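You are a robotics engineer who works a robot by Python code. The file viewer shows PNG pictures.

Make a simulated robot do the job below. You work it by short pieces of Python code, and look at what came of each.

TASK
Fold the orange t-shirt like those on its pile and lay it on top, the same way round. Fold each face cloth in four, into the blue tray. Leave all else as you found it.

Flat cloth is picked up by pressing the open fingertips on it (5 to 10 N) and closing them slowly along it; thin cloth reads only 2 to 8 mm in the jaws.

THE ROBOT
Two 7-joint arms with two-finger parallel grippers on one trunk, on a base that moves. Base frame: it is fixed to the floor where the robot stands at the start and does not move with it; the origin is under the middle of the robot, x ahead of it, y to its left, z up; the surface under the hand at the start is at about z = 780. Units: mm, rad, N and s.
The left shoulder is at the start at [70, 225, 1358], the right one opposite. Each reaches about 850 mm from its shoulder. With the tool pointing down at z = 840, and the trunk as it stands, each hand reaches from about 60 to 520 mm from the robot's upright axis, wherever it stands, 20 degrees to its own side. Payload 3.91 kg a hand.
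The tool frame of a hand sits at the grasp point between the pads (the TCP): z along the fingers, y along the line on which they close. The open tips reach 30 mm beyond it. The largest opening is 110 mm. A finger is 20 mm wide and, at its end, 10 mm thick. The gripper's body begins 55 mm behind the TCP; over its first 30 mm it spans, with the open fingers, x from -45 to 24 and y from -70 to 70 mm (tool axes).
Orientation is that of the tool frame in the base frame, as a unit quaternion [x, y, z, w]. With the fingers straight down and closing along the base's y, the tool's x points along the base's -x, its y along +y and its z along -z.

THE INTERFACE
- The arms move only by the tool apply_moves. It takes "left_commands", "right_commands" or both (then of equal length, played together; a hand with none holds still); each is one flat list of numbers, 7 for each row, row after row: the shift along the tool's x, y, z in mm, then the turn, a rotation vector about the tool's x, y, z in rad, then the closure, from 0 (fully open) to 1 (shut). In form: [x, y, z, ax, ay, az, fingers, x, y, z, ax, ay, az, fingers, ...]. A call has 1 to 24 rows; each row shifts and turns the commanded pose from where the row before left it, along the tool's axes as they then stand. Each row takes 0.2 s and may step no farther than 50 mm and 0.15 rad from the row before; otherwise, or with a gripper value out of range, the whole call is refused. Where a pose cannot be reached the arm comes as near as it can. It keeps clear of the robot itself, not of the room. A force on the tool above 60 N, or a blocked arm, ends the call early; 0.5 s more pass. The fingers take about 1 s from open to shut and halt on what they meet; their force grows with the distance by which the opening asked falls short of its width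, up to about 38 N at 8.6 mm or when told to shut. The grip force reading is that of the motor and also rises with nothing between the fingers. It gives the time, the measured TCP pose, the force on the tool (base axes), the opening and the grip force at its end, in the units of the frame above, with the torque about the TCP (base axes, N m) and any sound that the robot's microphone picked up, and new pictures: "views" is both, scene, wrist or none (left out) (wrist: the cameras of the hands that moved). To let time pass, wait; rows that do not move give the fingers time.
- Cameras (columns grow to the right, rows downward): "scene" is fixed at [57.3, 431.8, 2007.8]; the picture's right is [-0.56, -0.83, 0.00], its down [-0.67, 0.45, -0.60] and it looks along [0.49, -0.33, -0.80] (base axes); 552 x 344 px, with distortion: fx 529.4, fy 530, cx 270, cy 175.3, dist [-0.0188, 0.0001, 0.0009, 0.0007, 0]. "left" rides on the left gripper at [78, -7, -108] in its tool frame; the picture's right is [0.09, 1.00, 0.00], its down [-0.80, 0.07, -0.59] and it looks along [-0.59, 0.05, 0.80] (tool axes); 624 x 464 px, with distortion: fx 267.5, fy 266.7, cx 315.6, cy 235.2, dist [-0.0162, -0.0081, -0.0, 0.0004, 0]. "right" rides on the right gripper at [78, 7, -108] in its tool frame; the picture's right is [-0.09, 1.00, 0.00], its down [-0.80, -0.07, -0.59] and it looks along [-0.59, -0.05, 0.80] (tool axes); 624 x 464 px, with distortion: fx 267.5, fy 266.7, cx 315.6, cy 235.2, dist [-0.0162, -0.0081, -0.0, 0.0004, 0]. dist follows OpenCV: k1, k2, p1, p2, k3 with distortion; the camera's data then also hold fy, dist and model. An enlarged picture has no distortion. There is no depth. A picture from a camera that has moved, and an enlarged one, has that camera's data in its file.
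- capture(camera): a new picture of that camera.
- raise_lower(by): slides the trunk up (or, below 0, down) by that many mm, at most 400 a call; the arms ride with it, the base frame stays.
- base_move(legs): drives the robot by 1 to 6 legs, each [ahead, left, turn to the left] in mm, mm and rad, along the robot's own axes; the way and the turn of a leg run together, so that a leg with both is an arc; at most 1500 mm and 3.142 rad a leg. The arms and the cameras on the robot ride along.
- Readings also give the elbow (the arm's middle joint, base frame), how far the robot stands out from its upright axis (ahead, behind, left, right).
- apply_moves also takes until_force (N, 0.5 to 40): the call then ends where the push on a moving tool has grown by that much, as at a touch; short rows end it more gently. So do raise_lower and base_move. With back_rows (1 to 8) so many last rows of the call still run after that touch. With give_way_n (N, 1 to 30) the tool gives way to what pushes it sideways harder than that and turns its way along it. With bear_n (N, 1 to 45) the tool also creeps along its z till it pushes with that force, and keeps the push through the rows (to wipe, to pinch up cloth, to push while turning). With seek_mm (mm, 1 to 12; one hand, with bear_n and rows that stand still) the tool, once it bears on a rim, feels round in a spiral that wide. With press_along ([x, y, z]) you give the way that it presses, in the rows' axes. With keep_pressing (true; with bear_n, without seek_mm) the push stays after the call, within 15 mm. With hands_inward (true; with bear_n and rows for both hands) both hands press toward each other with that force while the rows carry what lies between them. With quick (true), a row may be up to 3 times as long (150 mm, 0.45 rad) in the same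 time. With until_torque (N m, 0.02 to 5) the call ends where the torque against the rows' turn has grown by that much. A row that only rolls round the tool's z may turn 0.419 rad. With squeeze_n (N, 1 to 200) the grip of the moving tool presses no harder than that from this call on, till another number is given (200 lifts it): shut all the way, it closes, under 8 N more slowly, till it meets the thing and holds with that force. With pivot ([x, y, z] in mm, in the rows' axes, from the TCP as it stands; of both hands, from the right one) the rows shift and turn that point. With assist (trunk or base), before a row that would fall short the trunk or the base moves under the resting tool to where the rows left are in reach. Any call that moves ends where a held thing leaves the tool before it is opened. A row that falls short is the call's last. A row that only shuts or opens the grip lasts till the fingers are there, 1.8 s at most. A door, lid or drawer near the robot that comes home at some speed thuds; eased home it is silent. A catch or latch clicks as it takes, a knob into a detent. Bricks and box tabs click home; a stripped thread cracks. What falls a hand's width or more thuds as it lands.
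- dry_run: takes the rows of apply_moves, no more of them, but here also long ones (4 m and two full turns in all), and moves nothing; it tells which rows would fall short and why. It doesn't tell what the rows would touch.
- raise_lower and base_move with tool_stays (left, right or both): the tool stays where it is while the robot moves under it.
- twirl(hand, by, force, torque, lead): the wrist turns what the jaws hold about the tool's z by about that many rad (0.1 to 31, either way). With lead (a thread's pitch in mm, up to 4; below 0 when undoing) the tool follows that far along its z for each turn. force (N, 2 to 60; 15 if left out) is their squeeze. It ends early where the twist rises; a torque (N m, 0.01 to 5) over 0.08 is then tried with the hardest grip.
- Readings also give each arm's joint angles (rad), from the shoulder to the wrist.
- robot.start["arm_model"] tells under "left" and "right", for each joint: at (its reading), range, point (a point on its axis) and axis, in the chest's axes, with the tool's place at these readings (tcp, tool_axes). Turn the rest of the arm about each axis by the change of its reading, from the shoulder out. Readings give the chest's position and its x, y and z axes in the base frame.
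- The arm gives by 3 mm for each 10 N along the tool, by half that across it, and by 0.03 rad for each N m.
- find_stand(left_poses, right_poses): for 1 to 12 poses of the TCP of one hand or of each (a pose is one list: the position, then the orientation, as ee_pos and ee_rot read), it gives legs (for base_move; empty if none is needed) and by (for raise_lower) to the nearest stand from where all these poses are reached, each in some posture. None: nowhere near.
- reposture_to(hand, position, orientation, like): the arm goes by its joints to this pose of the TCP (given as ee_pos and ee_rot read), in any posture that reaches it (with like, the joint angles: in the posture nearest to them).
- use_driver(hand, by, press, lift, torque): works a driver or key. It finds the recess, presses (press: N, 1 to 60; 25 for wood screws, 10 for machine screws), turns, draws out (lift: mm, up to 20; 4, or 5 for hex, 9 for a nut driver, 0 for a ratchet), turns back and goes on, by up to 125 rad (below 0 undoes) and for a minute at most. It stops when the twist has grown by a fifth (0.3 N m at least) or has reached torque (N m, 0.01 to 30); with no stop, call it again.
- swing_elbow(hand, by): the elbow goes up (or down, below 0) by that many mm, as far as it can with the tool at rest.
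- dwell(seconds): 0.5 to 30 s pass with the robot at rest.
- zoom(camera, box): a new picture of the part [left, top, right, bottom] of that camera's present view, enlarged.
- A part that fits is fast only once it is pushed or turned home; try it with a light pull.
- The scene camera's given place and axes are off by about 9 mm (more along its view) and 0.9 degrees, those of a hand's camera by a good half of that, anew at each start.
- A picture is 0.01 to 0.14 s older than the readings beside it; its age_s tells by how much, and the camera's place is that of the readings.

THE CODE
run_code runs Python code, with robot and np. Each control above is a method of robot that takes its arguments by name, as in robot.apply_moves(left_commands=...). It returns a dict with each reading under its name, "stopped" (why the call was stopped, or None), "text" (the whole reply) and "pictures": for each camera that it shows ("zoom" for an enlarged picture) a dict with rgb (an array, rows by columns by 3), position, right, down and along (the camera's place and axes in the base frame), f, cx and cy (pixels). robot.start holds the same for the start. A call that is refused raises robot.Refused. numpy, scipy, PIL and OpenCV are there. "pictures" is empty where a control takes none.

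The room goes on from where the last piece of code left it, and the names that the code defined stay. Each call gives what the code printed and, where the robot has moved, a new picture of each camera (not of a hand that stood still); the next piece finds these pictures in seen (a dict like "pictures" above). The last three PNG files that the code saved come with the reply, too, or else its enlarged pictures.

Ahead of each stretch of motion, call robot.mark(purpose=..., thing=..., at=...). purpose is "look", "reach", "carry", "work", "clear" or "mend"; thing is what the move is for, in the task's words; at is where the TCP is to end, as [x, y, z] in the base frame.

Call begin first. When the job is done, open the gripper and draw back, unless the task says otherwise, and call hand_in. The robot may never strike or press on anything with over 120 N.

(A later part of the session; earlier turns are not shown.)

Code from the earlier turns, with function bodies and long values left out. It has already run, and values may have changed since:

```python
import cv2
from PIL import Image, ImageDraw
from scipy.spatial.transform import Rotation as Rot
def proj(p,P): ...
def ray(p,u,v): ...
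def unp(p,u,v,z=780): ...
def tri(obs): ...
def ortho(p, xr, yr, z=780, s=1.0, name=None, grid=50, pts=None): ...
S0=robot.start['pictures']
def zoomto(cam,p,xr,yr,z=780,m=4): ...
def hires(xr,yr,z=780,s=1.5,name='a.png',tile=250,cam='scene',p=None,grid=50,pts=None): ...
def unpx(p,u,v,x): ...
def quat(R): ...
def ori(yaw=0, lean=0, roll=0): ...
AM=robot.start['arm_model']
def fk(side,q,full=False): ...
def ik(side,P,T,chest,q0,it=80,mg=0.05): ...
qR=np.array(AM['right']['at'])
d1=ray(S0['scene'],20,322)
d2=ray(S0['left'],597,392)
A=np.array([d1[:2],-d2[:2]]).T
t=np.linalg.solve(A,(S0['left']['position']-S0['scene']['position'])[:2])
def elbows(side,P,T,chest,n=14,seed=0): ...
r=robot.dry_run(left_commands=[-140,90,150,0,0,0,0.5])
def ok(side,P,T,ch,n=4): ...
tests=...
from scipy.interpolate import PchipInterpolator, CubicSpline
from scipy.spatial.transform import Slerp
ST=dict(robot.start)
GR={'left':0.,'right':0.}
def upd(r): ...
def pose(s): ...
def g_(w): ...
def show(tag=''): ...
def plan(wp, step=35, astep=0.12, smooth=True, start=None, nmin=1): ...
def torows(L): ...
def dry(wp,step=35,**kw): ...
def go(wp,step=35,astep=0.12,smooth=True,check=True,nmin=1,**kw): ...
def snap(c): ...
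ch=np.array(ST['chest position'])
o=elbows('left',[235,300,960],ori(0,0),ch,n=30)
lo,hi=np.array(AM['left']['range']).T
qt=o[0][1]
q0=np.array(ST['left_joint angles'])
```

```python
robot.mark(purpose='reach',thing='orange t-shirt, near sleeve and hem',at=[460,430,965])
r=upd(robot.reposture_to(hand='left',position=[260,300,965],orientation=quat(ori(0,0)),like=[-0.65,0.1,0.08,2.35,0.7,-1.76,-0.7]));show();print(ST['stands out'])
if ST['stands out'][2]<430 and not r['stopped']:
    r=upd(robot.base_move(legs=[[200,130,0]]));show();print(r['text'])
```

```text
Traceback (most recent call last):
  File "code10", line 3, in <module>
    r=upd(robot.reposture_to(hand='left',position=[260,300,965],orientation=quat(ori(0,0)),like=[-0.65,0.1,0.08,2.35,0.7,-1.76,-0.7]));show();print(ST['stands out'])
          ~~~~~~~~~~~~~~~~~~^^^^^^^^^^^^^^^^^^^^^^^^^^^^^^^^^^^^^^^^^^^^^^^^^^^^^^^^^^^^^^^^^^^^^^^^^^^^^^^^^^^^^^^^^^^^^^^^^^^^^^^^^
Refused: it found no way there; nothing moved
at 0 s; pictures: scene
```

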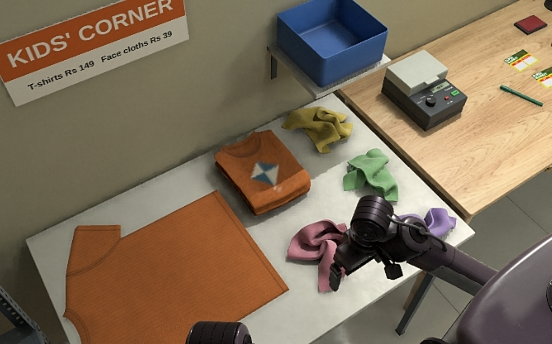

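```python
def dev(side,q0,q1):
    P=np.array([fk(side,q0+(q1-q0)*u)[0] for u in np.linspace(0,1,15)]);a,b=P[0],P[-1];d=b-a
    t=np.clip((P-a)@d/(d@d),0,1);return np.linalg.norm(P-a-t[:,None]*d,axis=1).max(),min(a[2],b[2])-P[:,2].min()
for tgt in ([260,300,965],[300,300,980],[330,290,990]):
    for seed in ([-0.65,0.1,0.08,2.35,0.7,-1.76,-0.7],[-0.5,0.5,-0.2,2.2,1.2,-1.7,-0.8],[-0.3,-0.2,0.6,2.,-1.0,-1.6,0.6],[-0.6,0.3,0.3,2.3,-1.2,-1.2,1.0],[-0.6,0.6,0.0,2.3,-1.2,-1.0,1.5]):
        q,e,a,el=ik('left',tgt,ori(),ch,seed)
        print(tgt,np.round(q,2).tolist(),round(e,1),el,np.round(dev('left',q0,q)))
```

```text
[260, 300, 965] [-0.6, 0.14, 0.07, 2.36, 0.69, -1.82, -0.65] 0.0 [ -81.3  268.8 1102.8] [206.   0.]
[260, 300, 965] [-0.54, 0.46, -0.14, 2.32, 1.22, -1.9, -0.83] 0.0 [ -52.2  356.1 1117.5] [205.   0.]
[260, 300, 965] [-0.5, -0.35, 0.44, 2.37, -0.3, -1.79, -0.26] 0.0 [ -50.8  131.6 1099.9] [211.   0.]
[260, 300, 965] [-0.52, -0.32, 0.41, 2.38, -0.23, -1.79, -0.28] 0.2 [ -56.   139.3 1099.7] [211.   0.]
[260, 300, 965] [-0.22, 1.29, -0.23, 2.31, -1.42, -0.51, 2.27] 0.1 [  69.7  511.8 1268.4] [2. 0.]
[300, 300, 980] [-0.44, 0.21, 0.04, 2.3, 0.66, -1.92, -0.57] 0.0 [ -37.4  289.4 1085.5] [206.   0.]
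[300, 300, 980] [-0.42, 0.36, -0.06, 2.28, 0.91, -1.96, -0.67] 0.1 [ -26.8  330.2 1094.4] [209.   0.]
[300, 300, 980] [-0.31, -0.35, 0.49, 2.31, -0.47, -1.9, -0.13] 0.2 [   1.6  131.1 1081.6] [218.   0.]
[300, 300, 980] [-0.32, -0.33, 0.47, 2.31, -0.43, -1.9, -0.14] 0.1 [  -1.7  135.6 1080.9] [217.   0.]
[300, 300, 980] [0.37, 1.34, -0.75, 2.23, -1.42, -0.39, 2.33] 0.1 [ 114.2  513.7 1287.3] [5. 0.]
[330, 290, 990] [-0.33, 0.13, 0.08, 2.25, 0.41, -1.96, -0.41] 0.1 [  -7.9  266.2 1071.4] [183.   0.]
[330, 290, 990] [-0.33, 0.13, 0.08, 2.25, 0.41, -1.96, -0.41] 0.1 [  -7.9  266.  1071.4] [183.   0.]
[330, 290, 990] [-0.24, -0.28, 0.4, 2.25, -0.41, -1.96, -0.08] 0.2 [  20.9  151.6 1071.5] [190.   0.]
[330, 290, 990] [-0.23, -0.28, 0.41, 2.25, -0.41, -1.96, -0.08] 0.2 [  20.9  151.5 1071.5] [190.   0.]
[330, 290, 990] [0.85, 1.29, -1.18, 2.17, -1.42, -0.32, 2.39] 0.1 [ 150.7  508.4 1298.8] [7. 0.]
at 0 s; pictures: none, as the robot has not moved
```

```python
tgt=[360,290,975];q,e,a,el=ik('left',tgt,ori(0,15),ch,[-0.45,0.15,0.08,2.25,0.4,-1.6,-0.4]);print(np.round(q,2).tolist(),e,el,dev('left',q0,q))
robot.mark(purpose='reach',thing='orange t-shirt, near sleeve and hem',at=[560,420,975])
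r=upd(robot.reposture_to(hand='left',position=tgt,orientation=quat(ori(0,15)),like=[float(x) for x in q]));show();print(ST['stands out'])
if ST['stands out'][2]<430 and not r['stopped']:
    r=upd(robot.base_move(legs=[[200,130,0]]));show();print(r['text'])
```

```text
[-0.39, -0.09, 0.15, 2.26, 0.39, -1.62, -0.57] 0.04373671762767193 [ -23.2  201.  1074. ] (np.float64(189.16905875688542), np.float64(0.0))
 t 4.5 stop None base [-0.4, 1.9, -0.003] chest [   2.8    0.9 1358.2]
   left [360.7 289.7 975.4] z-axis [0.26, 0.0, -0.97] w 110.0 gf 0.2 F [-0.1, -2.5, -0.8] elb [-25.0, 199.0, 1074.0] q [-0.39, -0.1, 0.15, 2.27, 0.35, -1.62, -0.53]
   right [ 375.3  -14.8 1004.5] z-axis [-0.0, -0.0, -1.0] w 110.0 gf 0.1 F [-0.3, -0.1, 0.4] elb [102.0, -210.0, 1060.0] q [0.05, -0.01, -0.63, 1.96, 0.05, -2.01, 0.58]
[430.0, 260.0, 360.0, 290.0]
 t 6.9 stop None base [194.5, 129.5, -0.005] chest [ 201.4  129.9 1358.2]
   left [559.9 416.9 974.7] z-axis [0.26, -0.0, -0.97] w 110.0 gf 0.1 F [-1.8, -3.7, -2.7] elb [173.0, 327.0, 1075.0] q [-0.39, -0.1, 0.16, 2.27, 0.35, -1.61, -0.53]
   right [ 573.5  112.4 1004.6] z-axis [-0.0, -0.0, -1.0] w 110.0 gf 0.1 F [-2.1, -0.2, -0.5] elb [299.0, -82.0, 1060.0] q [0.05, -0.01, -0.63, 1.96, 0.05, -2.01, 0.58]
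t: 6.9
left_ee_pos: [559.9, 416.9, 974.7]
left_ee_rot: [0.002, 0.992, 0.0, 0.13]
left_contact_force: [-1.8, -3.7, -2.7]
left_ft_torque: [0.57, 0.01, 0.25]
left_grip_width: 110.0
left_grasp_force: 0.1
left_joint angles: [-0.391, -0.099, 0.155, 2.272, 0.351, -1.614, -0.534]
left_elbow: [173.0, 327.0, 1075.0]
right_ee_pos: [573.5, 112.4, 1004.6]
right_ee_rot: [0.002, 1.0, -0.001, -0.001]
right_contact_force: [-2.1, -0.2, -0.5]
right_ft_torque: [0.22, -0.46, 0.03]
right_grip_width: 110.0
right_grasp_force: 0.1
right_joint angles: [0.052, -0.009, -0.627, 1.965, 0.051, -2.012, 0.579]
right_elbow: [299.0, -82.0, 1060.0]
trunk travel left (down, up): [-853.0, 87.0]
robot x, y, heading: [194.5, 129.5, -0.005]
stands out: [430.0, 260.0, 360.0, 290.0]
chest position: [201.4, 129.9, 1358.2]
chest axes: [[1.0, -0.0048, -0.0024], [0.0048, 1.0, -0.0009], [0.0024, 0.0009, 1.0]]
at 7 s; pictures: scene, right, left
```

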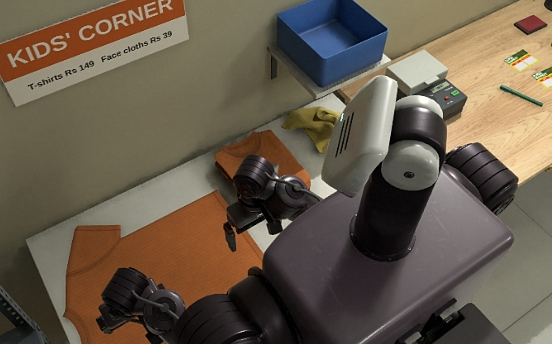

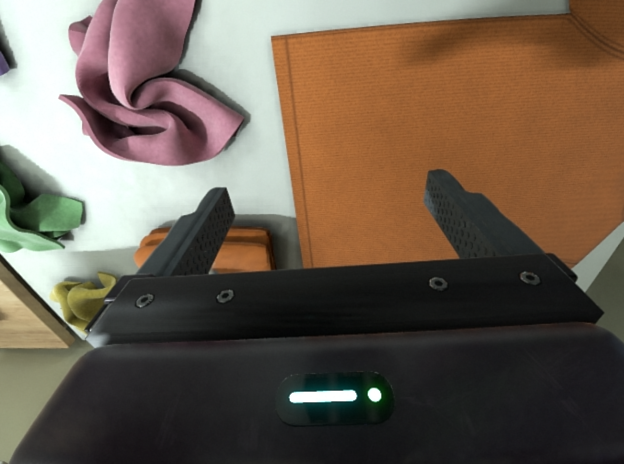

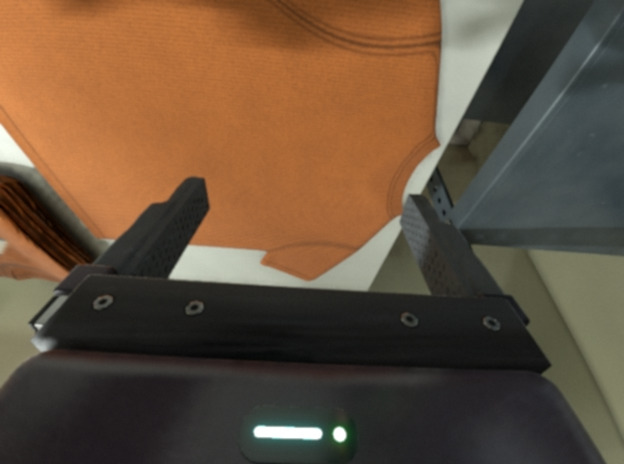

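```python
S1=dict(seen)
ortho(S1['left'],(400,1020),(-100,700),name='a.png',s=1.3)
ortho(S1['right'],(400,1020),(-450,500),name='b.png',s=1.3)
zl=robot.zoom(camera='left',box=[0,150,130,310])['pictures']['zoom']
zr=robot.zoom(camera='right',box=[120,190,300,300])['pictures']['zoom']
Image.fromarray(np.vstack([zl['rgb'],zr['rgb']])).save('c.png')
print('hem corner',unp(S0['right'],388,201),unp(S1['right'],272,36),tri([(S0['right'],388,201),(S1['right'],272,36)]))
```

```text
hem corner [491.9  78.1 780. ] [488.6  75.7 780. ] [488.7  76.6 785.6]
at 7 s; pictures: a.png, b.png, c.png
```

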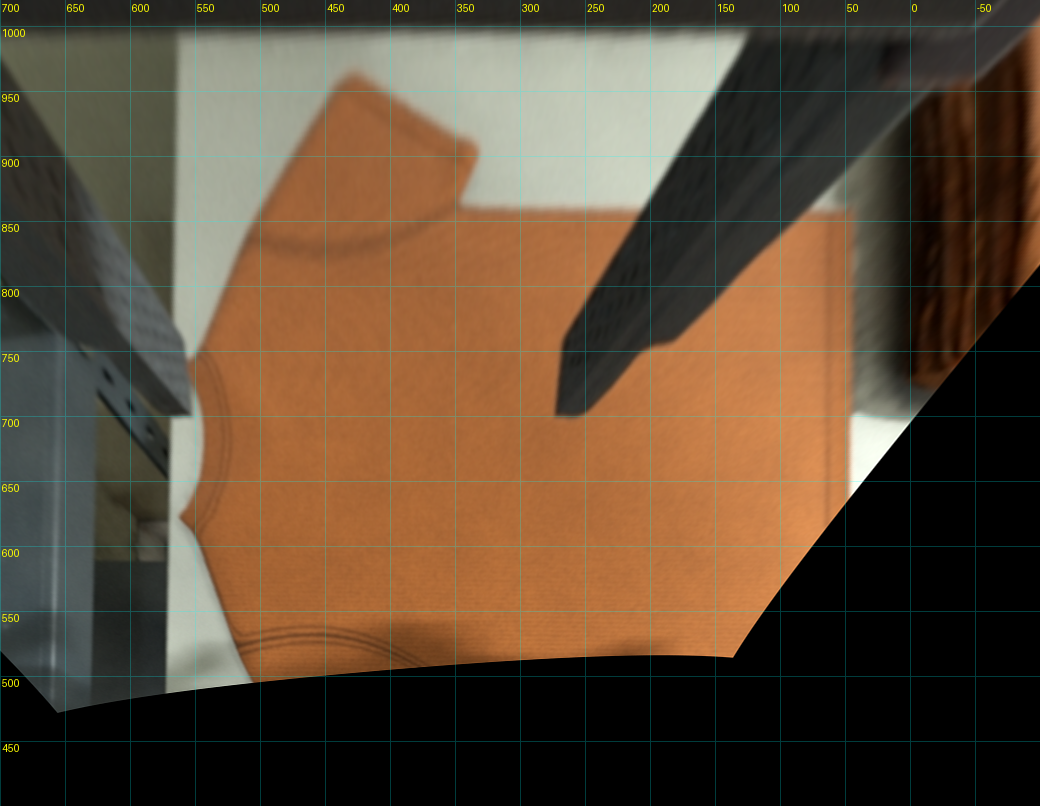

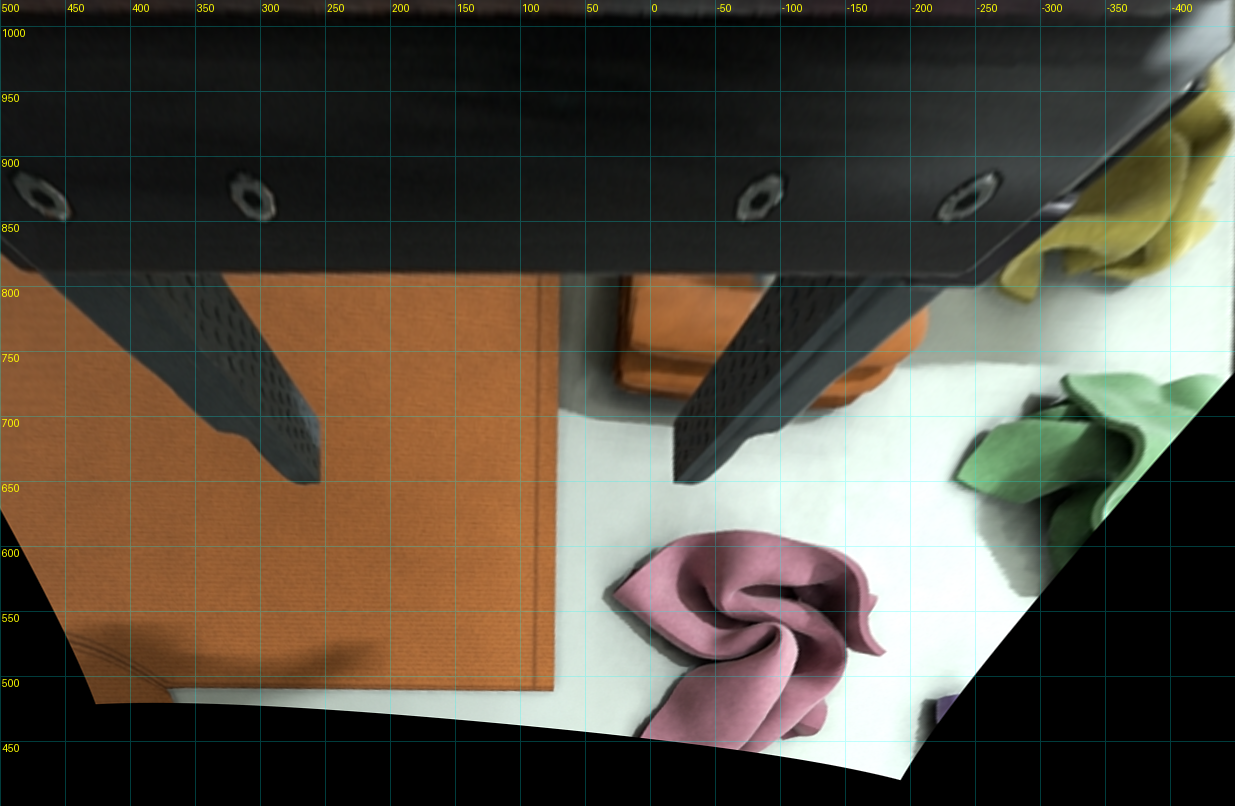

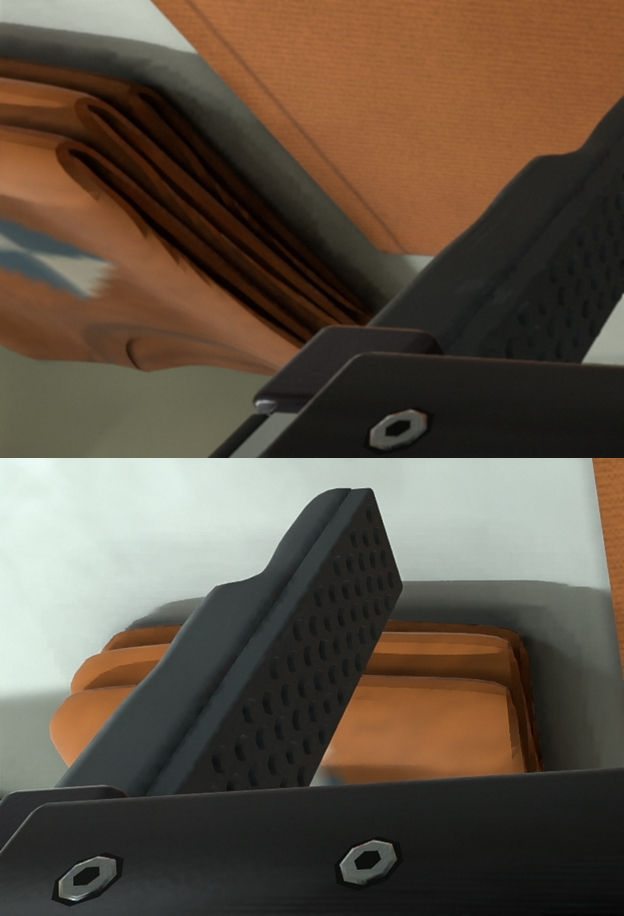

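```python
ims=[];ZT={}
for s in('left','right'):
    p,R=pose(s);row=[]
    for sg in(-1,1):
        c=proj(S1[s],p+R@np.array([0,sg*55,30]))
        z=robot.zoom(camera=s,box=[int(c[0]-52),int(c[1]-39),int(c[0]+52),int(c[1]+39)])['pictures']['zoom'];ZT[s,sg]=z
        im=z['rgb'].copy()
        for x in(10,-10):
            u=proj(z,p+R@np.array([x,sg*55,30]));cv2.circle(im,(int(u[0]),int(u[1])),3,(255,0,0),1);print(s,sg,x,u)
        row.append(im)
    ims.append(np.hstack(row))
Image.fromarray(np.vstack(ims)).save('a.png');print(ims[0].shape)
```

```text
left -1 10 [306.8 140.1]
left -1 -10 [330.7 320.7]
left 1 10 [340.7 144.8]
left 1 -10 [283.2 312.7]
right -1 10 [287.2 144.9]
right -1 -10 [343.8 312.2]
right 1 10 [325.3 138.8]
right 1 -10 [300.5 318.7]
(458, 1248, 3)
at 7 s; pictures: a.png
```

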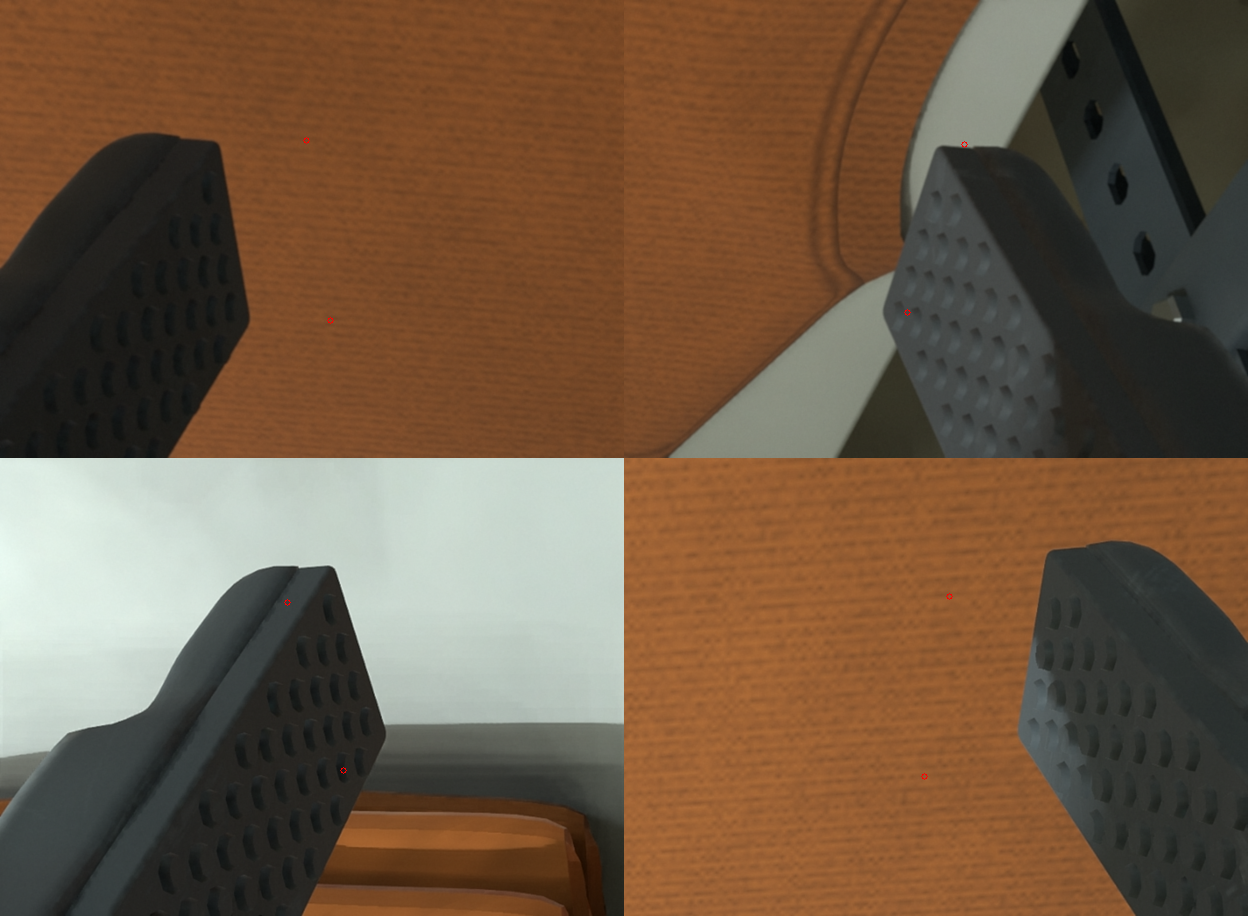

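```python
from scipy.optimize import least_squares
P0={s:(np.array(robot.start[s+'_ee_pos']),Rot.from_quat(robot.start[s+'_ee_rot']).as_matrix()) for s in('left','right')};P1={s:pose(s) for s in('left','right')}
def corr(p,c):
    M=np.array([p['right'],p['down'],p['along']]).T
    q=dict(p);q['position']=np.array(p['position'])+M@c[:3];M2=M@Rot.from_rotvec(c[3:]).as_matrix()
    q['right'],q['down'],q['along']=M2.T;return q
OBS=[]
def ob(name,cam,p,x,y): OBS.append((name,cam,p,proj(p,[x,y,780])))
for n,x,y in (('hemN',493.3,79.2),('hemF',856.7,75),('armF',864.2,365),('slvFb',901.7,351.7),('slvFt',965.8,448.3),('seamF',837.5,529.2),('_pink',566.7,37.5),('_green',654,-221.7),('_pinkN',446,22),('_yel',786,-277)): ob(n,'scene',S0['scene'],x,y)
for n,x,y in (('hemF',858.5,42.3),('armF',860.8,346.2),('slvFb',906.2,330.8),('slvFt',966.2,429.2),('seamF',836.9,510),('seamN',526,519),('neckN',622.3,562.3)): ob(n,'left',S1['left'],x,y)
for n,x,y in (('hemN',488.5,73.8),('armN',490.8,369.2),('_pink',562,29),('_green',651,-233),('_yel',789,-293)): ob(n,'right',S1['right'],x,y)
for n,x,y in (('hemN',492,78),('armN',496,377),('slvNb',454,363),('_pink',570,34),('_pinkN',443,19)): ob(n,'right',S0['right'],x,y)
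for n,x,y in (('armN',498,355),('slvNb',459,342),('slvNt',398,444),('seamN',526,520),('_pinkN',444,1)): ob(n,'left',S0['left'],x,y)
TIP={('left',-1):((219,141),(250,321)),('left',1):((315,145),(258,312)),('right',-1):((333,107),(386,277)),('right',1):((423,91),(394,273))}
names=sorted({o[0] for o in OBS});cams=['scene','left','right']
def unpack(x): return {c:x[6*i:6*i+6] for i,c in enumerate(cams)},x[18],x[19],x[20],{n:x[21+3*i:24+3*i] for i,n in enumerate(names)}
ZT_prior=(782,4)
def res(x):
    C,zt,hw,tz,Pt=unpack(x);r=[]
    for n,cam,p,uv in OBS: r+=list((proj(corr(p,C[cam]),Pt[n])-uv)/(0.7 if n[0]!='_' else 2))
    for (s,sg),uvs in TIP.items():
        p,R=P1[s]
        for xx,uv in zip((10,-10),uvs): r+=list((proj(corr(ZT[s,sg],C[s]),p+R@np.array([xx,sg*hw,tz]))-uv)/3)
    for c in cams: k_=1 if c=='scene' else .55;r+=list(C[c][:3]/(6*k_))+list(C[c][3:]/(0.011*k_))
    for n in names: r.append((Pt[n][2]-zt)/0.3 if n[0]!='_' else (Pt[n][2]-790)/15)
    r+=[(zt-ZT_prior[0])/ZT_prior[1],(hw-55)/2,(tz-30)/1];return np.array(r)
x0=np.r_[np.zeros(18),782,55,30,np.concatenate([[unp(o[2],*o[3]) for o in OBS if o[0]==n][0] for n in names])]
sol=least_squares(res,x0,x_scale='jac');CAL,zt,hw,tz,Pt=unpack(sol.x)
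print(sol.cost,zt,hw,tz)
for c in cams:print(c,CAL[c][:3],np.degrees(CAL[c][3:]))
for n in names:print(n,Pt[n])
```

```text
17.957951153534648 786.7055399765258 57.50065537180989 30.284374897078912
scene [ 1.1 -1.3 -0.7] [ 0.2  0.5 -0.1]
left [ 5.  -1.4  0.9] [-0.4  0.1  0.3]
right [-5.6  5.2  0.4] [ 0.5 -0.4  0.2]
_green [ 646.2 -232.7  790.9]
_pink [560.9  24.1 792. ]
_pinkN [442.6  10.4 783.2]
_yel [ 777.2 -287.8  793.2]
armF [855.2 352.4 786.7]
armN [494.1 359.1 786.7]
hemF [848.1  59.1 786.7]
hemN [489.5  67.3 786.7]
neckN [619.9 564.8 786.7]
seamF [830.7 513.9 786.7]
seamN [525.4 522.5 786.6]
slvFb [895.9 338.  786.7]
slvFt [958.  433.9 786.7]
slvNb [454.8 347.5 786.7]
slvNt [396.  447.7 786.7]
at 7 s; pictures: none, as the robot has not moved
```

```python
ZTAB=785
def cal(c,p): return corr(p,CAL[c])
def look(c): return cal(c,snap(c))
def zoomc(c,box): return cal(c,robot.zoom(camera=c,box=[int(b) for b in box])['pictures']['zoom'])
def top(cams,xr,yr,z=None,s=1.5,names='abc',**kw):
    for c,n in zip(cams,names): ortho(look(c),xr,yr,z or ZTAB,s,name=n+'.png',**kw)
robot.mark(purpose='reach',thing='orange t-shirt, near sleeve and hem',at=[428,433,828])
r=go({'left':[([450,431,890],ori(),60),([428,433,828],ori(),42)],'right':[([512,99,895],ori(),60),([501,97,828],ori(),42)]},step=30);show()
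top(['left'],(350,650),(280,600),s=2.5,names='a');top(['right'],(400,700),(-50,270),s=2.5,names='b')
```

```text
Traceback (most recent call last):
  File "code16", line 9, in <module>
    r=go({'left':[([450,431,890],ori(),60),([428,433,828],ori(),42)],'right':[([512,99,895],ori(),60),([501,97,828],ori(),42)]},step=30);show()
  File "code9", line 49, in go
    if 'every row is in reach' not in t: raise RuntimeError('dry run: '+t)
                                         ^^^^^^^^^^^^^^^^^^^^^^^^^^^^^^^^^
RuntimeError: dry run: left hand would fall short: row 6, 7 (row 6: the arm would meet the robot's body; short by 9.0 mm and 0.0 rad; another posture of the arm reaches the last pose; with assist the robot looks for a place from which the rows are in reach)
at 7 s; pictures: scene
```

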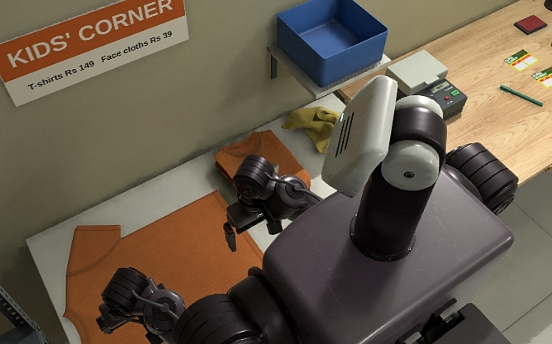

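```python
for yaw,lean in ((0,-5),(0,-10),(20,0),(-20,0),(0,5)):
    R=ori(yaw,lean)
    t=dry({'left':[([450,431,890],R,60),([428,433,812],R,42),([470,433,900],R,0),([580,433,940],ori(),0),([718,433,825],ori(0,-10),0)]})
    print(yaw,lean,t[:230])
for x in (435,445,455):
    R=ori();print(x,dry({'left':[([460,431,890],R,60),([x,433,812],R,42),([470,433,880],R,0),([580,433,940],ori(),0),([718,433,825],ori(0,-10),0)]})[:200])
```

```text
0 -5 left hand would fall short: row 6, 9, 10, 11, 12, 13, 14, 15, 16 (row 6: the arm would meet the robot's body; short by 24.0 mm and 0.0 rad; another posture of the arm reaches the last pose; with assist the robot looks for a place 
0 -10 left hand would fall short: row 3, 4, 9, 10, 11, 12, 13, 14, 15, 16 (row 3: the arm would meet the robot's body; short by 29.0 mm and 0.087 rad; another posture of the arm reaches the last pose; with assist the robot looks for a p
20 0 left hand would fall short: row 5, 6, 9, 10, 11, 12, 13, 14, 15, 16 (row 5: the arm would meet the robot's body; short by 10.0 mm and 0.0 rad; another posture of the arm reaches the last pose; with assist the robot looks for a pla
-20 0 left hand would fall short: row 5, 6, 11, 12, 13, 14, 15, 16 (row 5: the arm would meet the robot's body; short by 10.0 mm and 0.0 rad; another posture of the arm reaches the last pose; with assist the robot looks for a place from
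0 5 left hand would fall short: row 4, 5, 6, 9, 10, 11, 12, 13, 14, 15, 16 (row 4: the arm would meet the robot's body; short by 9.0 mm and 0.017 rad; another posture of the arm reaches the last pose; with assist the robot looks for a
435 left hand would fall short: row 5, 6, 9, 10, 11, 12, 13, 14, 15 (row 5: the arm would meet the robot's body; short by 10.0 mm and 0.0 rad; another posture of the arm reaches the last pose; with assist
445 left hand would fall short: row 5, 6, 9, 10, 11, 12, 13, 14, 15 (row 5: the arm would meet the robot's body; short by 22.0 mm and 0.0 rad; another posture of the arm reaches the last pose; with assist
455 left hand would fall short: row 5, 6, 9, 10, 11, 12, 13, 14 (row 5: the arm would meet the robot's body; short by 31.0 mm and 0.0 rad; another posture of the arm reaches the last pose; with assist the
at 7 s; pictures: scene
```

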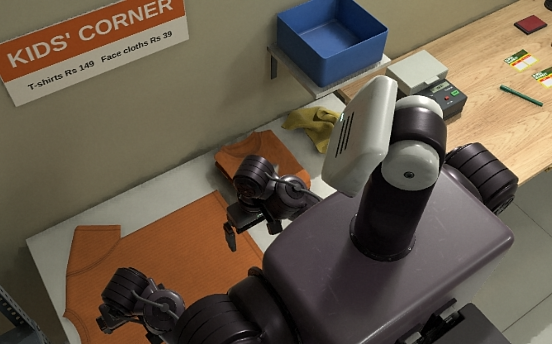

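```python
def chest(): return np.array(ST['chest position'])
def sim(side,wp,q=None,ch=None,start=None):
    q=np.array(ST[side+'_joint angles']) if q is None else q;out=[]
    for p,R,g in plan({side:wp},step=15,start=start)[side]:
        q,e,a,el=ik(side,p,R,chest() if ch is None else np.array(ch),q,mg=0.0);out.append((p,q,e,el))
    return out
for p,q,e,el in sim('left',[([450,431,890],ori(),60),([428,433,812],ori(),42),([470,433,900],ori(),0),([580,433,940],ori(),0),([718,433,825],ori(0,-10),0)])[::4]: print(p,np.round(q,2).tolist(),round(e),el)
def family(side,P,R,ch=None,n=60):
    ch=chest() if ch is None else np.array(ch,float);rng=np.random.default_rng(1);out=[]
    q0=qR if side=='right' else qR*np.array([1,1,-1,1,-1,1,-1])
    for i in range(n):
        q,e,a,el=ik(side,P,R,ch,q0+rng.normal(0,.8,7))
        if e<2 and a<.02 and all(np.abs(q-o[1]).max()>.15 for o in out): out.append((el,q))
    out.sort(key=lambda o:o[0][1]);return out
for el,q in family('left',[428,433,828],ori()): print(el,np.round(q,2).tolist())
```

```text
[559.9 416.9 974.7] [-0.38, -0.1, 0.16, 2.26, 0.35, -1.62, -0.54] 0 [ 176.5  325.5 1073.9]
[500.4 424.8 944.9] [-0.53, -0.15, 0.2, 2.29, 0.35, -1.6, -0.6] 0 [ 136.3  311.5 1091.9]
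[458.8 430.1 904.6] [-0.6, -0.18, 0.23, 2.22, 0.34, -1.57, -0.63] 0 [ 117.5  304.8 1103.1]
[435.1 432.4 843.4] [-0.59, -0.28, 0.31, 2.07, 0.31, -1.41, -0.72] 0 [ 122.1  276.2 1107.4]
[430.5 433.  819.5] [-0.57, -0.32, 0.35, 1.99, 0.29, -1.35, -0.75] 0 [ 129.8  264.6 1106.8]
[459.1 433.  885.9] [-0.57, -0.15, 0.23, 2.15, 0.37, -1.57, -0.64] 0 [ 124.6  311.7 1097.9]
[504.  433.  920.3] [-0.44, -0.02, 0.17, 2.15, 0.37, -1.72, -0.53] 0 [ 158.9  349.9 1078.9]
[566. 433. 939.] [-0.23, 0.06, 0.13, 2.02, 0.36, -1.82, -0.46] 0 [ 220.7  373.4 1062.8]
[617.3 433.  932.5] [-0.04, 0.09, 0.09, 1.82, 0.34, -1.86, -0.42] 0 [ 277.6  382.9 1060. ]
[664.6 433.  899.8] [0.14, 0.09, 0.07, 1.53, 0.32, -1.8, -0.41] 0 [ 331.   381.4 1066.4]
[707.9 433.  842.8] [0.35, 0.07, 0.08, 1.12, 0.29, -1.63, -0.4] 0 [ 389.3  374.2 1084.7]
[ 137.8  255.6 1105.9] [-0.55, -0.35, 0.32, 2.01, 0.56, -1.35, -1.01]
[ 129.5  261.5 1108.2] [-0.57, -0.33, 0.33, 2.02, 0.39, -1.36, -0.84]
[ 118.6  273.1 1110.4] [-0.61, -0.29, 0.37, 2.03, 0.07, -1.37, -0.54]
[ 113.9  285.  1109.8] [-0.62, -0.25, 0.41, 2.03, -0.2, -1.37, -0.27]
[ 112.7  294.8 1108.1] [-0.62, -0.22, 0.43, 2.02, -0.39, -1.36, -0.09]
[ 112.8  311.6 1104.8] [-0.61, -0.17, 0.46, 2.01, -0.63, -1.35, 0.15]
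[ 114.5  342.4 1100.7] [-0.6, -0.06, 0.45, 1.98, -0.91, -1.31, 0.48]
[ 115.2  362.2 1100.3] [-0.6, 0.0, 0.43, 1.97, -1.02, -1.29, 0.64]
[ 116.9  401.7 1103.8] [-0.6, 0.14, 0.37, 1.95, -1.14, -1.22, 0.87]
at 7 s; pictures: none, as the robot has not moved
```

```python
qc=np.array(ST['left_joint angles'])
for seed in ([-0.6,0.0,0.43,1.97,-1.02,-1.29,0.64],[-0.6,0.14,0.37,1.95,-1.14,-1.22,0.87]):
    qt,e,a,el=ik('left',[430,433,860],ori(),chest(),seed);print(np.round(qt,2).tolist(),e,el,dev('left',qc,qt))
    for u in np.linspace(0,1,5):
        p,T,pts,_=fk('left',qc+(qt-qc)*u,True);print('   ',p+chest(),np.round(T[:,2],2).tolist(),pts[3]+chest(),pts[4]+chest())
    for p,q,e,el in sim('left',[([428,433,812],ori(),42),([470,433,900],ori(),0),([580,433,940],ori(),0),([718,433,825],ori(0,-10),0)],q=qt,start={'left':(np.array([430,433,860.]),ori(),0)})[::3]: print(p,np.round(q,2).tolist(),round(e),el)
```

```text
[-0.48, -0.22, 0.64, 2.04, -1.27, -1.45, 0.61] 0.14750770174577899 [ 146.4  298.7 1089.3] (np.float64(26.631947613695882), np.float64(0.0))
    [557.6 416.8 977.5] [0.26, 0.0, -0.96] [ 173.3  326.3 1074.9] [ 446.3  378.2 1140.7]
    [546.  433.4 949.4] [0.2, 0.06, -0.98] [ 166.7  319.5 1077.9] [ 436.4  404.  1119.2]
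    [522.1 441.1 918.2] [0.14, 0.08, -0.99] [ 160.   312.7 1081.3] [ 420.1  429.4 1098. ]
    [483.7 440.6 886.8] [0.08, 0.06, -1.0] [ 153.2  305.7 1085.1] [ 397.5  453.5 1077.8]
    [429.9 432.9 859.9] [0.0, 0.0, -1.0] [ 146.4  298.7 1089.3] [ 368.8  475.3 1059.2]
[430. 433. 860.] [-0.48, -0.22, 0.64, 2.04, -1.27, -1.45, 0.61] 0 [ 146.4  298.7 1089.3]
[428.  433.  812.4] [-0.62, 0.11, 0.35, 1.92, -0.95, -1.21, 0.69] 0 [ 111.9  393.  1105.3]
[437.9 433.  839.9] [-0.53, -0.04, 0.49, 1.97, -1.17, -1.34, 0.72] 0 [ 132.4  350.4 1090.7]
[462.3 433.  890.9] [-0.31, -0.4, 0.74, 2.1, -1.15, -1.65, 0.32] 0 [ 196.6  248.1 1086.2]
[494.  433.  915.5] [-0.25, -0.4, 0.68, 2.12, -0.93, -1.75, 0.16] 0 [ 214.7  248.  1082.1]
[539.2 433.  933.3] [-0.11, -0.35, 0.64, 2.05, -0.88, -1.85, 0.18] 0 [ 252.6  260.6 1073.1]
[582.3 433.  940. ] [0.0, -0.28, 0.59, 1.94, -0.85, -1.89, 0.22] 0 [ 285.7  280.3 1067.6]
[619.2 433.  931.7] [0.1, -0.19, 0.53, 1.77, -0.81, -1.9, 0.27] 0 [ 316.   305.3 1065.9]
[654.3 433.  909.3] [0.19, -0.09, 0.45, 1.56, -0.78, -1.86, 0.34] 0 [ 343.8  335.1 1068.5]
[687.3 433.  873.5] [0.29, 0.03, 0.34, 1.28, -0.73, -1.74, 0.4] 0 [ 373.6  368.7 1077.9]
[718. 433. 825.] [0.45, 0.14, 0.17, 0.91, -0.63, -1.54, 0.41] 0 [ 415.1  399.4 1101. ]
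[-0.46, -0.19, 0.64, 2.02, -1.42, -1.44, 0.76] 0.12082582261355063 [ 152.4  308.2 1085. ] (np.float64(28.573701637056377), np.float64(0.0))
    [557.6 416.8 977.5] [0.26, 0.0, -0.96] [ 173.3  326.3 1074.9] [ 446.3  378.2 1140.7]
    [548.9 433.4 949.7] [0.21, 0.07, -0.98] [ 168.3  321.9 1077. ] [ 438.1  405.7 1119.1]
    [526.3 440.5 918.1] [0.15, 0.09, -0.98] [ 163.2  317.5 1079.4] [ 423.7  433.2 1098.1]
    [486.9 439.7 886.4] [0.08, 0.06, -0.99] [ 157.9  312.9 1082.1] [ 402.9  459.7 1078.1]
    [430.  432.9 859.9] [0.0, 0.0, -1.0] [ 152.4  308.2 1085. ] [ 376.1  484.1 1059.7]
[430. 433. 860.] [-0.46, -0.19, 0.64, 2.02, -1.42, -1.44, 0.76] 0 [ 152.4  308.2 1085. ]
[428.  433.  812.4] [-0.62, 0.17, 0.32, 1.91, -0.99, -1.19, 0.79] 0 [ 113.4  410.2 1107.7]
[437.9 433.  839.9] [-0.53, 0.02, 0.46, 1.96, -1.26, -1.31, 0.85] 0 [ 133.7  369.2 1090.6]
[462.3 433.  890.9] [-0.31, -0.4, 0.74, 2.1, -1.15, -1.65, 0.32] 0 [ 196.7  248.1 1086.2]
[494.  433.  915.5] [-0.25, -0.4, 0.68, 2.12, -0.93, -1.75, 0.16] 0 [ 214.7  248.  1082.1]
[539.2 433.  933.3] [-0.11, -0.35, 0.64, 2.05, -0.88, -1.85, 0.18] 0 [ 252.6  260.6 1073.1]
[582.3 433.  940. ] [0.0, -0.28, 0.59, 1.94, -0.85, -1.89, 0.22] 0 [ 285.7  280.3 1067.6]
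[619.2 433.  931.7] [0.1, -0.19, 0.53, 1.77, -0.81, -1.9, 0.27] 0 [ 316.   305.3 1065.9]
[654.3 433.  909.3] [0.19, -0.09, 0.45, 1.56, -0.78, -1.86, 0.34] 0 [ 343.8  335.1 1068.5]
[687.3 433.  873.5] [0.29, 0.03, 0.34, 1.28, -0.73, -1.74, 0.4] 0 [ 373.6  368.7 1077.9]
[718. 433. 825.] [0.45, 0.14, 0.17, 0.91, -0.63, -1.54, 0.41] 0 [ 415.1  399.4 1101. ]
at 7 s; pictures: none, as the robot has not moved
```

```python
for cy in (215,):
  for s,wp in (('left',[([450,431,890],ori(),60),([428,433,812],ori(),42),([470,433,900],ori(),0),([580,433,940],ori(),0),([718,433,825],ori(0,-10),0)]),('right',[([512,99,895],ori(),60),([501,97,812],ori(),42),([520,97,860],ori(),0),([573,97,875],ori(),0),([630,97,825],ori(0,-10),0)])):
    for p,q,e,el in sim(s,wp,ch=[201,cy,1358])[::4]: print(p,np.round(q,2).tolist(),round(e),el)
robot.mark(purpose='reach',thing='orange t-shirt, near sleeve and hem',at=[560,417,975])
r=upd(robot.base_move(legs=[[0,85,0]],tool_stays='both'));show()
t=dry({'left':[([450,431,890],ori(),60),([428,433,812],ori(),42),([470,433,900],ori(),0),([580,433,940],ori(),0),([718,433,825],ori(0,-10),0)],
 'right':[([512,99,895],ori(),60),([501,97,812],ori(),42),([520,97,860],ori(),0),([573,97,875],ori(),0),([630,97,825],ori(0,-10),0)]});print(t)
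```

```text
[559.9 416.9 974.7] [-0.4, 0.18, -0.21, 2.28, 0.38, -1.6, -0.11] 0 [ 170.8  486.8 1078.4]
[500.4 424.8 944.9] [-0.58, 0.17, -0.18, 2.32, 0.39, -1.58, -0.15] 0 [ 122.8  483.9 1099.5]
[458.8 430.1 904.6] [-0.67, 0.11, -0.15, 2.25, 0.39, -1.54, -0.2] 0 [  98.4  468.8 1112.3]
[435.1 432.4 843.4] [-0.71, -0.01, -0.09, 2.1, 0.36, -1.38, -0.29] 0 [  88.5  432.1 1117.4]
[430.5 433.  819.5] [-0.7, -0.07, -0.05, 2.02, 0.33, -1.31, -0.32] 0 [  90.1  416.8 1117.1]
[459.1 433.  885.9] [-0.64, 0.08, -0.14, 2.18, 0.4, -1.54, -0.24] 0 [ 105.8  460.2 1106.5]
[504.  433.  920.3] [-0.47, 0.13, -0.15, 2.18, 0.39, -1.71, -0.19] 0 [ 151.5  475.2 1084. ]
[566. 433. 939.] [-0.24, 0.13, -0.15, 2.06, 0.37, -1.82, -0.18] 0 [ 217.7  472.7 1064.4]
[617.3 433.  932.5] [-0.04, 0.09, -0.14, 1.85, 0.34, -1.86, -0.19] 0 [ 275.5  463.5 1059.3]
[664.6 433.  899.8] [0.13, 0.05, -0.12, 1.56, 0.32, -1.8, -0.21] 0 [ 327.7  449.5 1064.4]
[707.9 433.  842.8] [0.33, -0.01, -0.06, 1.15, 0.29, -1.65, -0.23] 0 [ 383.8  433.4 1081.4]
[ 573.5  112.4 1004.6] [-0.08, 0.03, -0.39, 2.09, 0.0, -2.01, 0.39] 2 [ 263.6  -14.6 1057.3]
[537.4 104.4 956.3] [-0.24, 0.1, -0.4, 2.12, 0.0, -1.86, 0.41] 0 [ 216.2  -35.4 1062.6]
[514.3  99.4 904.3] [-0.34, 0.15, -0.4, 2.06, 0.01, -1.69, 0.42] 0 [ 186.8  -49.7 1070.7]
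[503.5  97.5 836.2] [-0.36, 0.17, -0.41, 1.89, 0.01, -1.5, 0.43] 0 [ 179.6  -53.5 1073.3]
[505.8  97.  829.1] [-0.36, 0.16, -0.4, 1.86, 0.01, -1.48, 0.43] 0 [ 181.9  -51.9 1072.4]
[546.   97.  870.9] [-0.26, 0.1, -0.36, 1.89, -0.01, -1.62, 0.38] 0 [ 210.5  -34.6 1063.6]
[599.2  97.  865. ] [-0.07, -0.0, -0.28, 1.68, -0.03, -1.69, 0.31] 0 [ 267.6   -4.9 1057.3]
 t 8.4 stop None base [195.6, 144.7, 0.0] chest [ 201.   143.4 1358.4]
   left [560.1 418.  974.9] z-axis [0.26, -0.0, -0.97] w 110.0 gf 0.0 F [-0.1, -1.1, -1.2] elb [169.0, 350.0, 1076.0] q [-0.41, -0.06, 0.1, 2.28, 0.36, -1.61, -0.47]
   right [ 573.2  113.3 1003.8] z-axis [-0.0, -0.0, -1.0] w 110.0 gf 0.0 F [-0.5, 0.5, -0.4] elb [294.0, -74.0, 1059.0] q [0.03, 0.0, -0.6, 1.99, 0.05, -2.01, 0.55]
left hand would fall short: row 5, 6, 9, 10, 11, 12, 13, 14, 15, 16 (row 5: the arm would meet the robot's body; short by 10.0 mm and 0.0 rad; another posture of the arm reaches the last pose; with assist the robot looks for a place from which the rows are in reach)
at 8 s; pictures: scene
```

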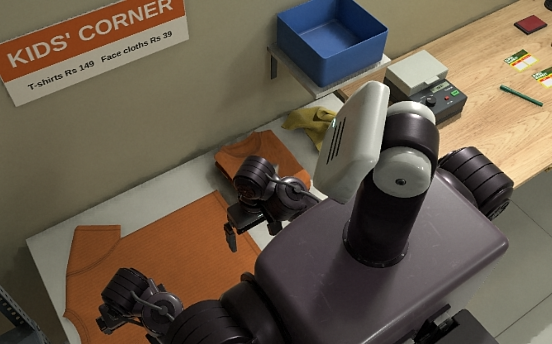

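```python
print(r['text'])
```

```text
t: 8.4
left_ee_pos: [560.1, 418.0, 974.9]
left_ee_rot: [0.002, 0.992, 0.0, 0.13]
left_contact_force: [-0.1, -1.1, -1.2]
left_ft_torque: [0.21, 0.17, -0.01]
left_grip_width: 110.0
left_grasp_force: 0.0
left_joint angles: [-0.408, -0.063, 0.101, 2.279, 0.356, -1.609, -0.473]
left_elbow: [169.0, 350.0, 1076.0]
right_ee_pos: [573.2, 113.3, 1003.8]
right_ee_rot: [0.002, 1.0, -0.002, -0.001]
right_contact_force: [-0.5, 0.5, -0.4]
right_ft_torque: [0.07, -0.2, -0.05]
right_grip_width: 110.0
right_grasp_force: 0.0
right_joint angles: [0.033, 0.005, -0.599, 1.986, 0.051, -2.012, 0.552]
right_elbow: [294.0, -74.0, 1059.0]
trunk travel left (down, up): [-854.0, 86.0]
robot x, y, heading: [195.6, 144.7, 0.0]
stands out: [430.0, 260.0, 350.0, 290.0]
chest position: [201.0, 143.4, 1358.4]
chest axes: [[1.0, -0.0048, -0.002], [0.0048, 1.0, -0.0015], [0.002, 0.0015, 1.0]]
cut short: leg 1
at 8 s; pictures: none, as the robot has not moved
```

```python
robot.mark(purpose='reach',thing='orange t-shirt, near sleeve and hem',at=[428,433,828])
r=upd(robot.base_move(legs=[[-5,70,0]]));show();print(r['text'][-60:])
t=dry({'left':[([450,436,890],ori(),60),([428,433,812],ori(),42),([470,433,900],ori(),0),([580,433,940],ori(),0),([718,433,825],ori(0,-10),0)],
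 'right':[([512,105,895],ori(),60),([501,97,812],ori(),42),([520,97,860],ori(),0),([573,97,875],ori(),0),([630,97,825],ori(0,-10),0)]});print(t)
if 'every row is in reach' in t:
    r=go({'left':[([450,436,890],ori(),60),([428,433,828],ori(),42)],'right':[([512,105,895],ori(),60),([501,97,828],ori(),42)]},step=30);show()
    top(['left'],(350,650),(280,600),s=2.5,names='a');top(['right'],(400,700),(-50,270),s=2.5,names='b')
```

```text
t 10.0 stop None base [196.1, 212.6, -0.014] chest [ 196.   214.3 1358.4]
   left [555.1 488.8 974.6] z-axis [0.26, -0.0, -0.97] w 110.0 gf 0.1 F [1.9, -3.4, -0.3] elb [164.0, 419.0, 1076.0] q [-0.41, -0.06, 0.1, 2.28, 0.36, -1.61, -0.48]
   right [ 568.2  184.3 1003.8] z-axis [-0.0, -0.0, -1.0] w 110.0 gf 0.0 F [-0.3, -0.9, 0.1] elb [289.0, -4.0, 1059.0] q [0.04, 0.0, -0.6, 1.99, 0.05, -2.01, 0.55]
046, -0.002], [0.0046, 1.0, -0.0022], [0.0021, 0.0022, 1.0]]
left hand would fall short: row 11, 12, 13, 14, 15, 16 (row 11: the arm would meet the robot's body; short by 36.0 mm and 0.0 rad; another posture of the arm reaches the last pose; with assist the robot looks for a place from which the rows are in reach)
at 10 s; pictures: scene, right, left
```

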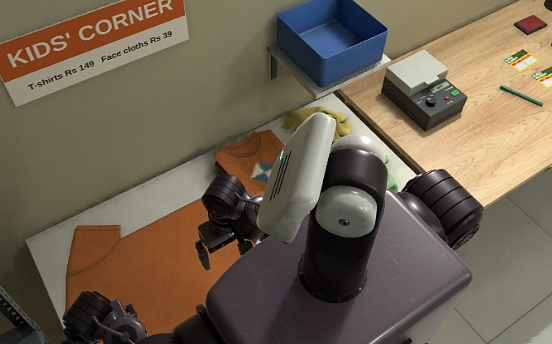

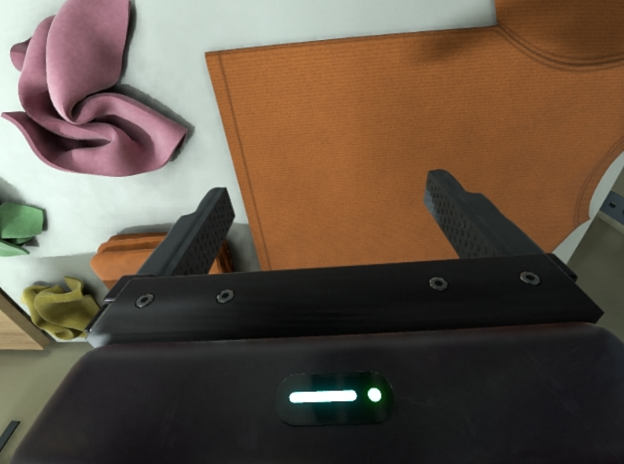

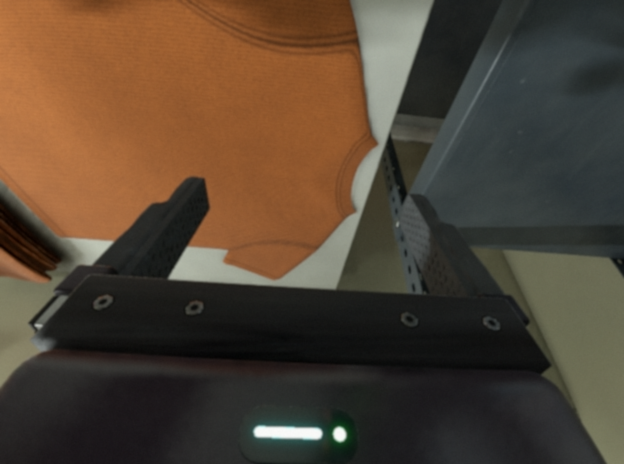

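```python
def dl(wp,s='left'):
    t=dry({s:wp});return t[:170]
O=ori()
for P in ([580,433,940],[504,433,920],[470,433,900],[718,433,825],[428,433,812]):
    print(P,dl([(P,O,0)]))
print('A',dl([([428,433,812],O,42),([470,433,900],O,0),([580,433,940],O,0),([718,433,825],O,0)]))
print('B',dl([([428,433,812],O,42),([470,433,870],O,0),([580,433,900],O,0),([718,433,825],O,0)]))
print('C',dl([([428,433,812],O,42),([470,433,900],ori(0,12),0),([580,433,940],ori(0,10),0),([718,433,825],ori(0,-10),0)]))
print('D',dl([([440,420,812],O,42),([480,420,900],O,0),([580,420,930],O,0),([708,420,825],ori(0,-10),0)]))
for yaw in (-30,30): print('E',yaw,dl([([428,433,812],ori(yaw),42),([470,433,900],ori(yaw),0),([580,433,940],ori(yaw),0),([718,433,825],ori(yaw),0)]))
for roll in (-12,12): print('F',roll,dl([([428,433,812],O,42),([470,433,900],ori(0,0,roll),0),([580,433,940],ori(0,0,roll),0),([718,433,825],ori(0,-10,roll),0)]))
```

```text
[580, 433, 940] left hand would fall short: row 1, 2, 3 (row 1: the arm would meet the robot's body; short by 10.0 mm and 0.035 rad; another posture of the arm reaches the last pose; wit
[504, 433, 920] left hand would fall short: row 2, 3 (row 2: the arm would meet the robot's body; short by 10.0 mm and 0.035 rad; another posture of the arm reaches the last pose; with a
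[470, 433, 900] every row is in reach
[718, 433, 825] every row is in reach
[428, 433, 812] every row is in reach
A left hand would fall short: row 2, 3, 4, 5, 6, 7, 13, 14, 15, 16, 17, 18, 19, 20, 21, 22, 23, 24 (row 2: the arm would meet the robot's body; short by 19.0 mm and 0.017 r
B left hand would fall short: row 2, 3, 4, 5, 12, 13, 14, 15, 16, 17, 18, 19, 20 (row 2: the arm would meet the robot's body; short by 21.0 mm and 0.017 rad; another postur
C left hand would fall short: row 2, 3, 4, 5, 6, 7 (row 2: the arm would meet the robot's body; short by 19.0 mm and 0.017 rad; another posture of the arm reaches the last 
D left hand would fall short: row 14, 15, 16, 17, 18, 19, 20, 21, 22 (row 14: the arm would meet the robot's body; short by 10.0 mm and 0.0 rad; another posture of the arm 
E -30 left hand would fall short: row 2, 3, 4, 5, 6, 7, 8, 9, 10 (row 2: the arm would meet the robot's body; short by 21.0 mm and 0.035 rad; another posture of the arm reaches
E 30 every row is in reach
F -12 left hand would fall short: row 2, 3, 4, 5, 6, 7 (row 2: the arm would meet the robot's body; short by 19.0 mm and 0.017 rad; another posture of the arm reaches the last 
F 12 left hand would fall short: row 2, 3, 4, 5, 6, 7, 16, 17, 18, 19, 20, 21 (row 2: the arm would meet the robot's body; short by 19.0 mm and 0.017 rad; another posture of t
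at 10 s; pictures: scene
```

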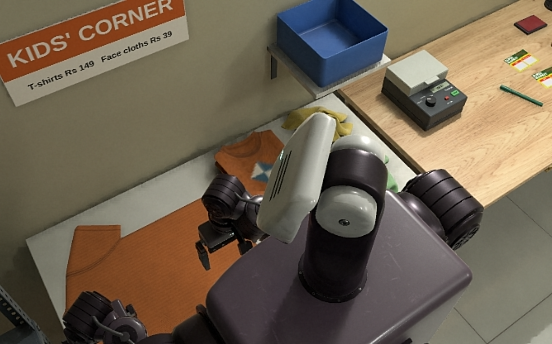

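```python
t=dry({'left':[([450,436,890],ori(0,4),60),([428,433,812],ori(),42),([470,433,900],ori(0,12),0),([580,433,935],ori(0,12),0),([718,433,825],ori(0,-10),0)],
 'right':[([512,105,895],ori(),60),([501,97,812],ori(),42),([520,97,860],ori(),0),([573,97,875],ori(),0),([630,97,825],ori(0,-10),0)]});print(t)
if 'every row is in reach' in t:
    r=go({'left':[([450,436,890],ori(0,4),60),([428,433,828],ori(),42)],'right':[([512,105,895],ori(),60),([501,97,828],ori(),42)]},step=30);show()
    top(['left'],(350,650),(280,600),s=2.5,names='a');top(['right'],(400,700),(-50,270),s=2.5,names='b')
```

```text
every row is in reach
 t 12.6 stop None base [196.1, 212.5, -0.014] chest [ 194.7  211.4 1358.8]
   left [427.8 431.1 828.8] z-axis [0.0, -0.0, -1.0] w 42.1 gf 0.0 F [0.2, -1.5, -0.2] elb [84.0, 419.0, 1119.0] q [-0.71, -0.06, -0.06, 2.06, 0.33, -1.33, -0.31]
   right [500.5  95.2 828.1] z-axis [-0.0, 0.0, -1.0] w 42.4 gf 0.0 F [0.5, 0.6, -0.7] elb [175.0, -53.0, 1074.0] q [-0.36, 0.16, -0.41, 1.86, 0.02, -1.47, 0.41]
at 13 s; pictures: scene, right, left, a.png, b.png
```

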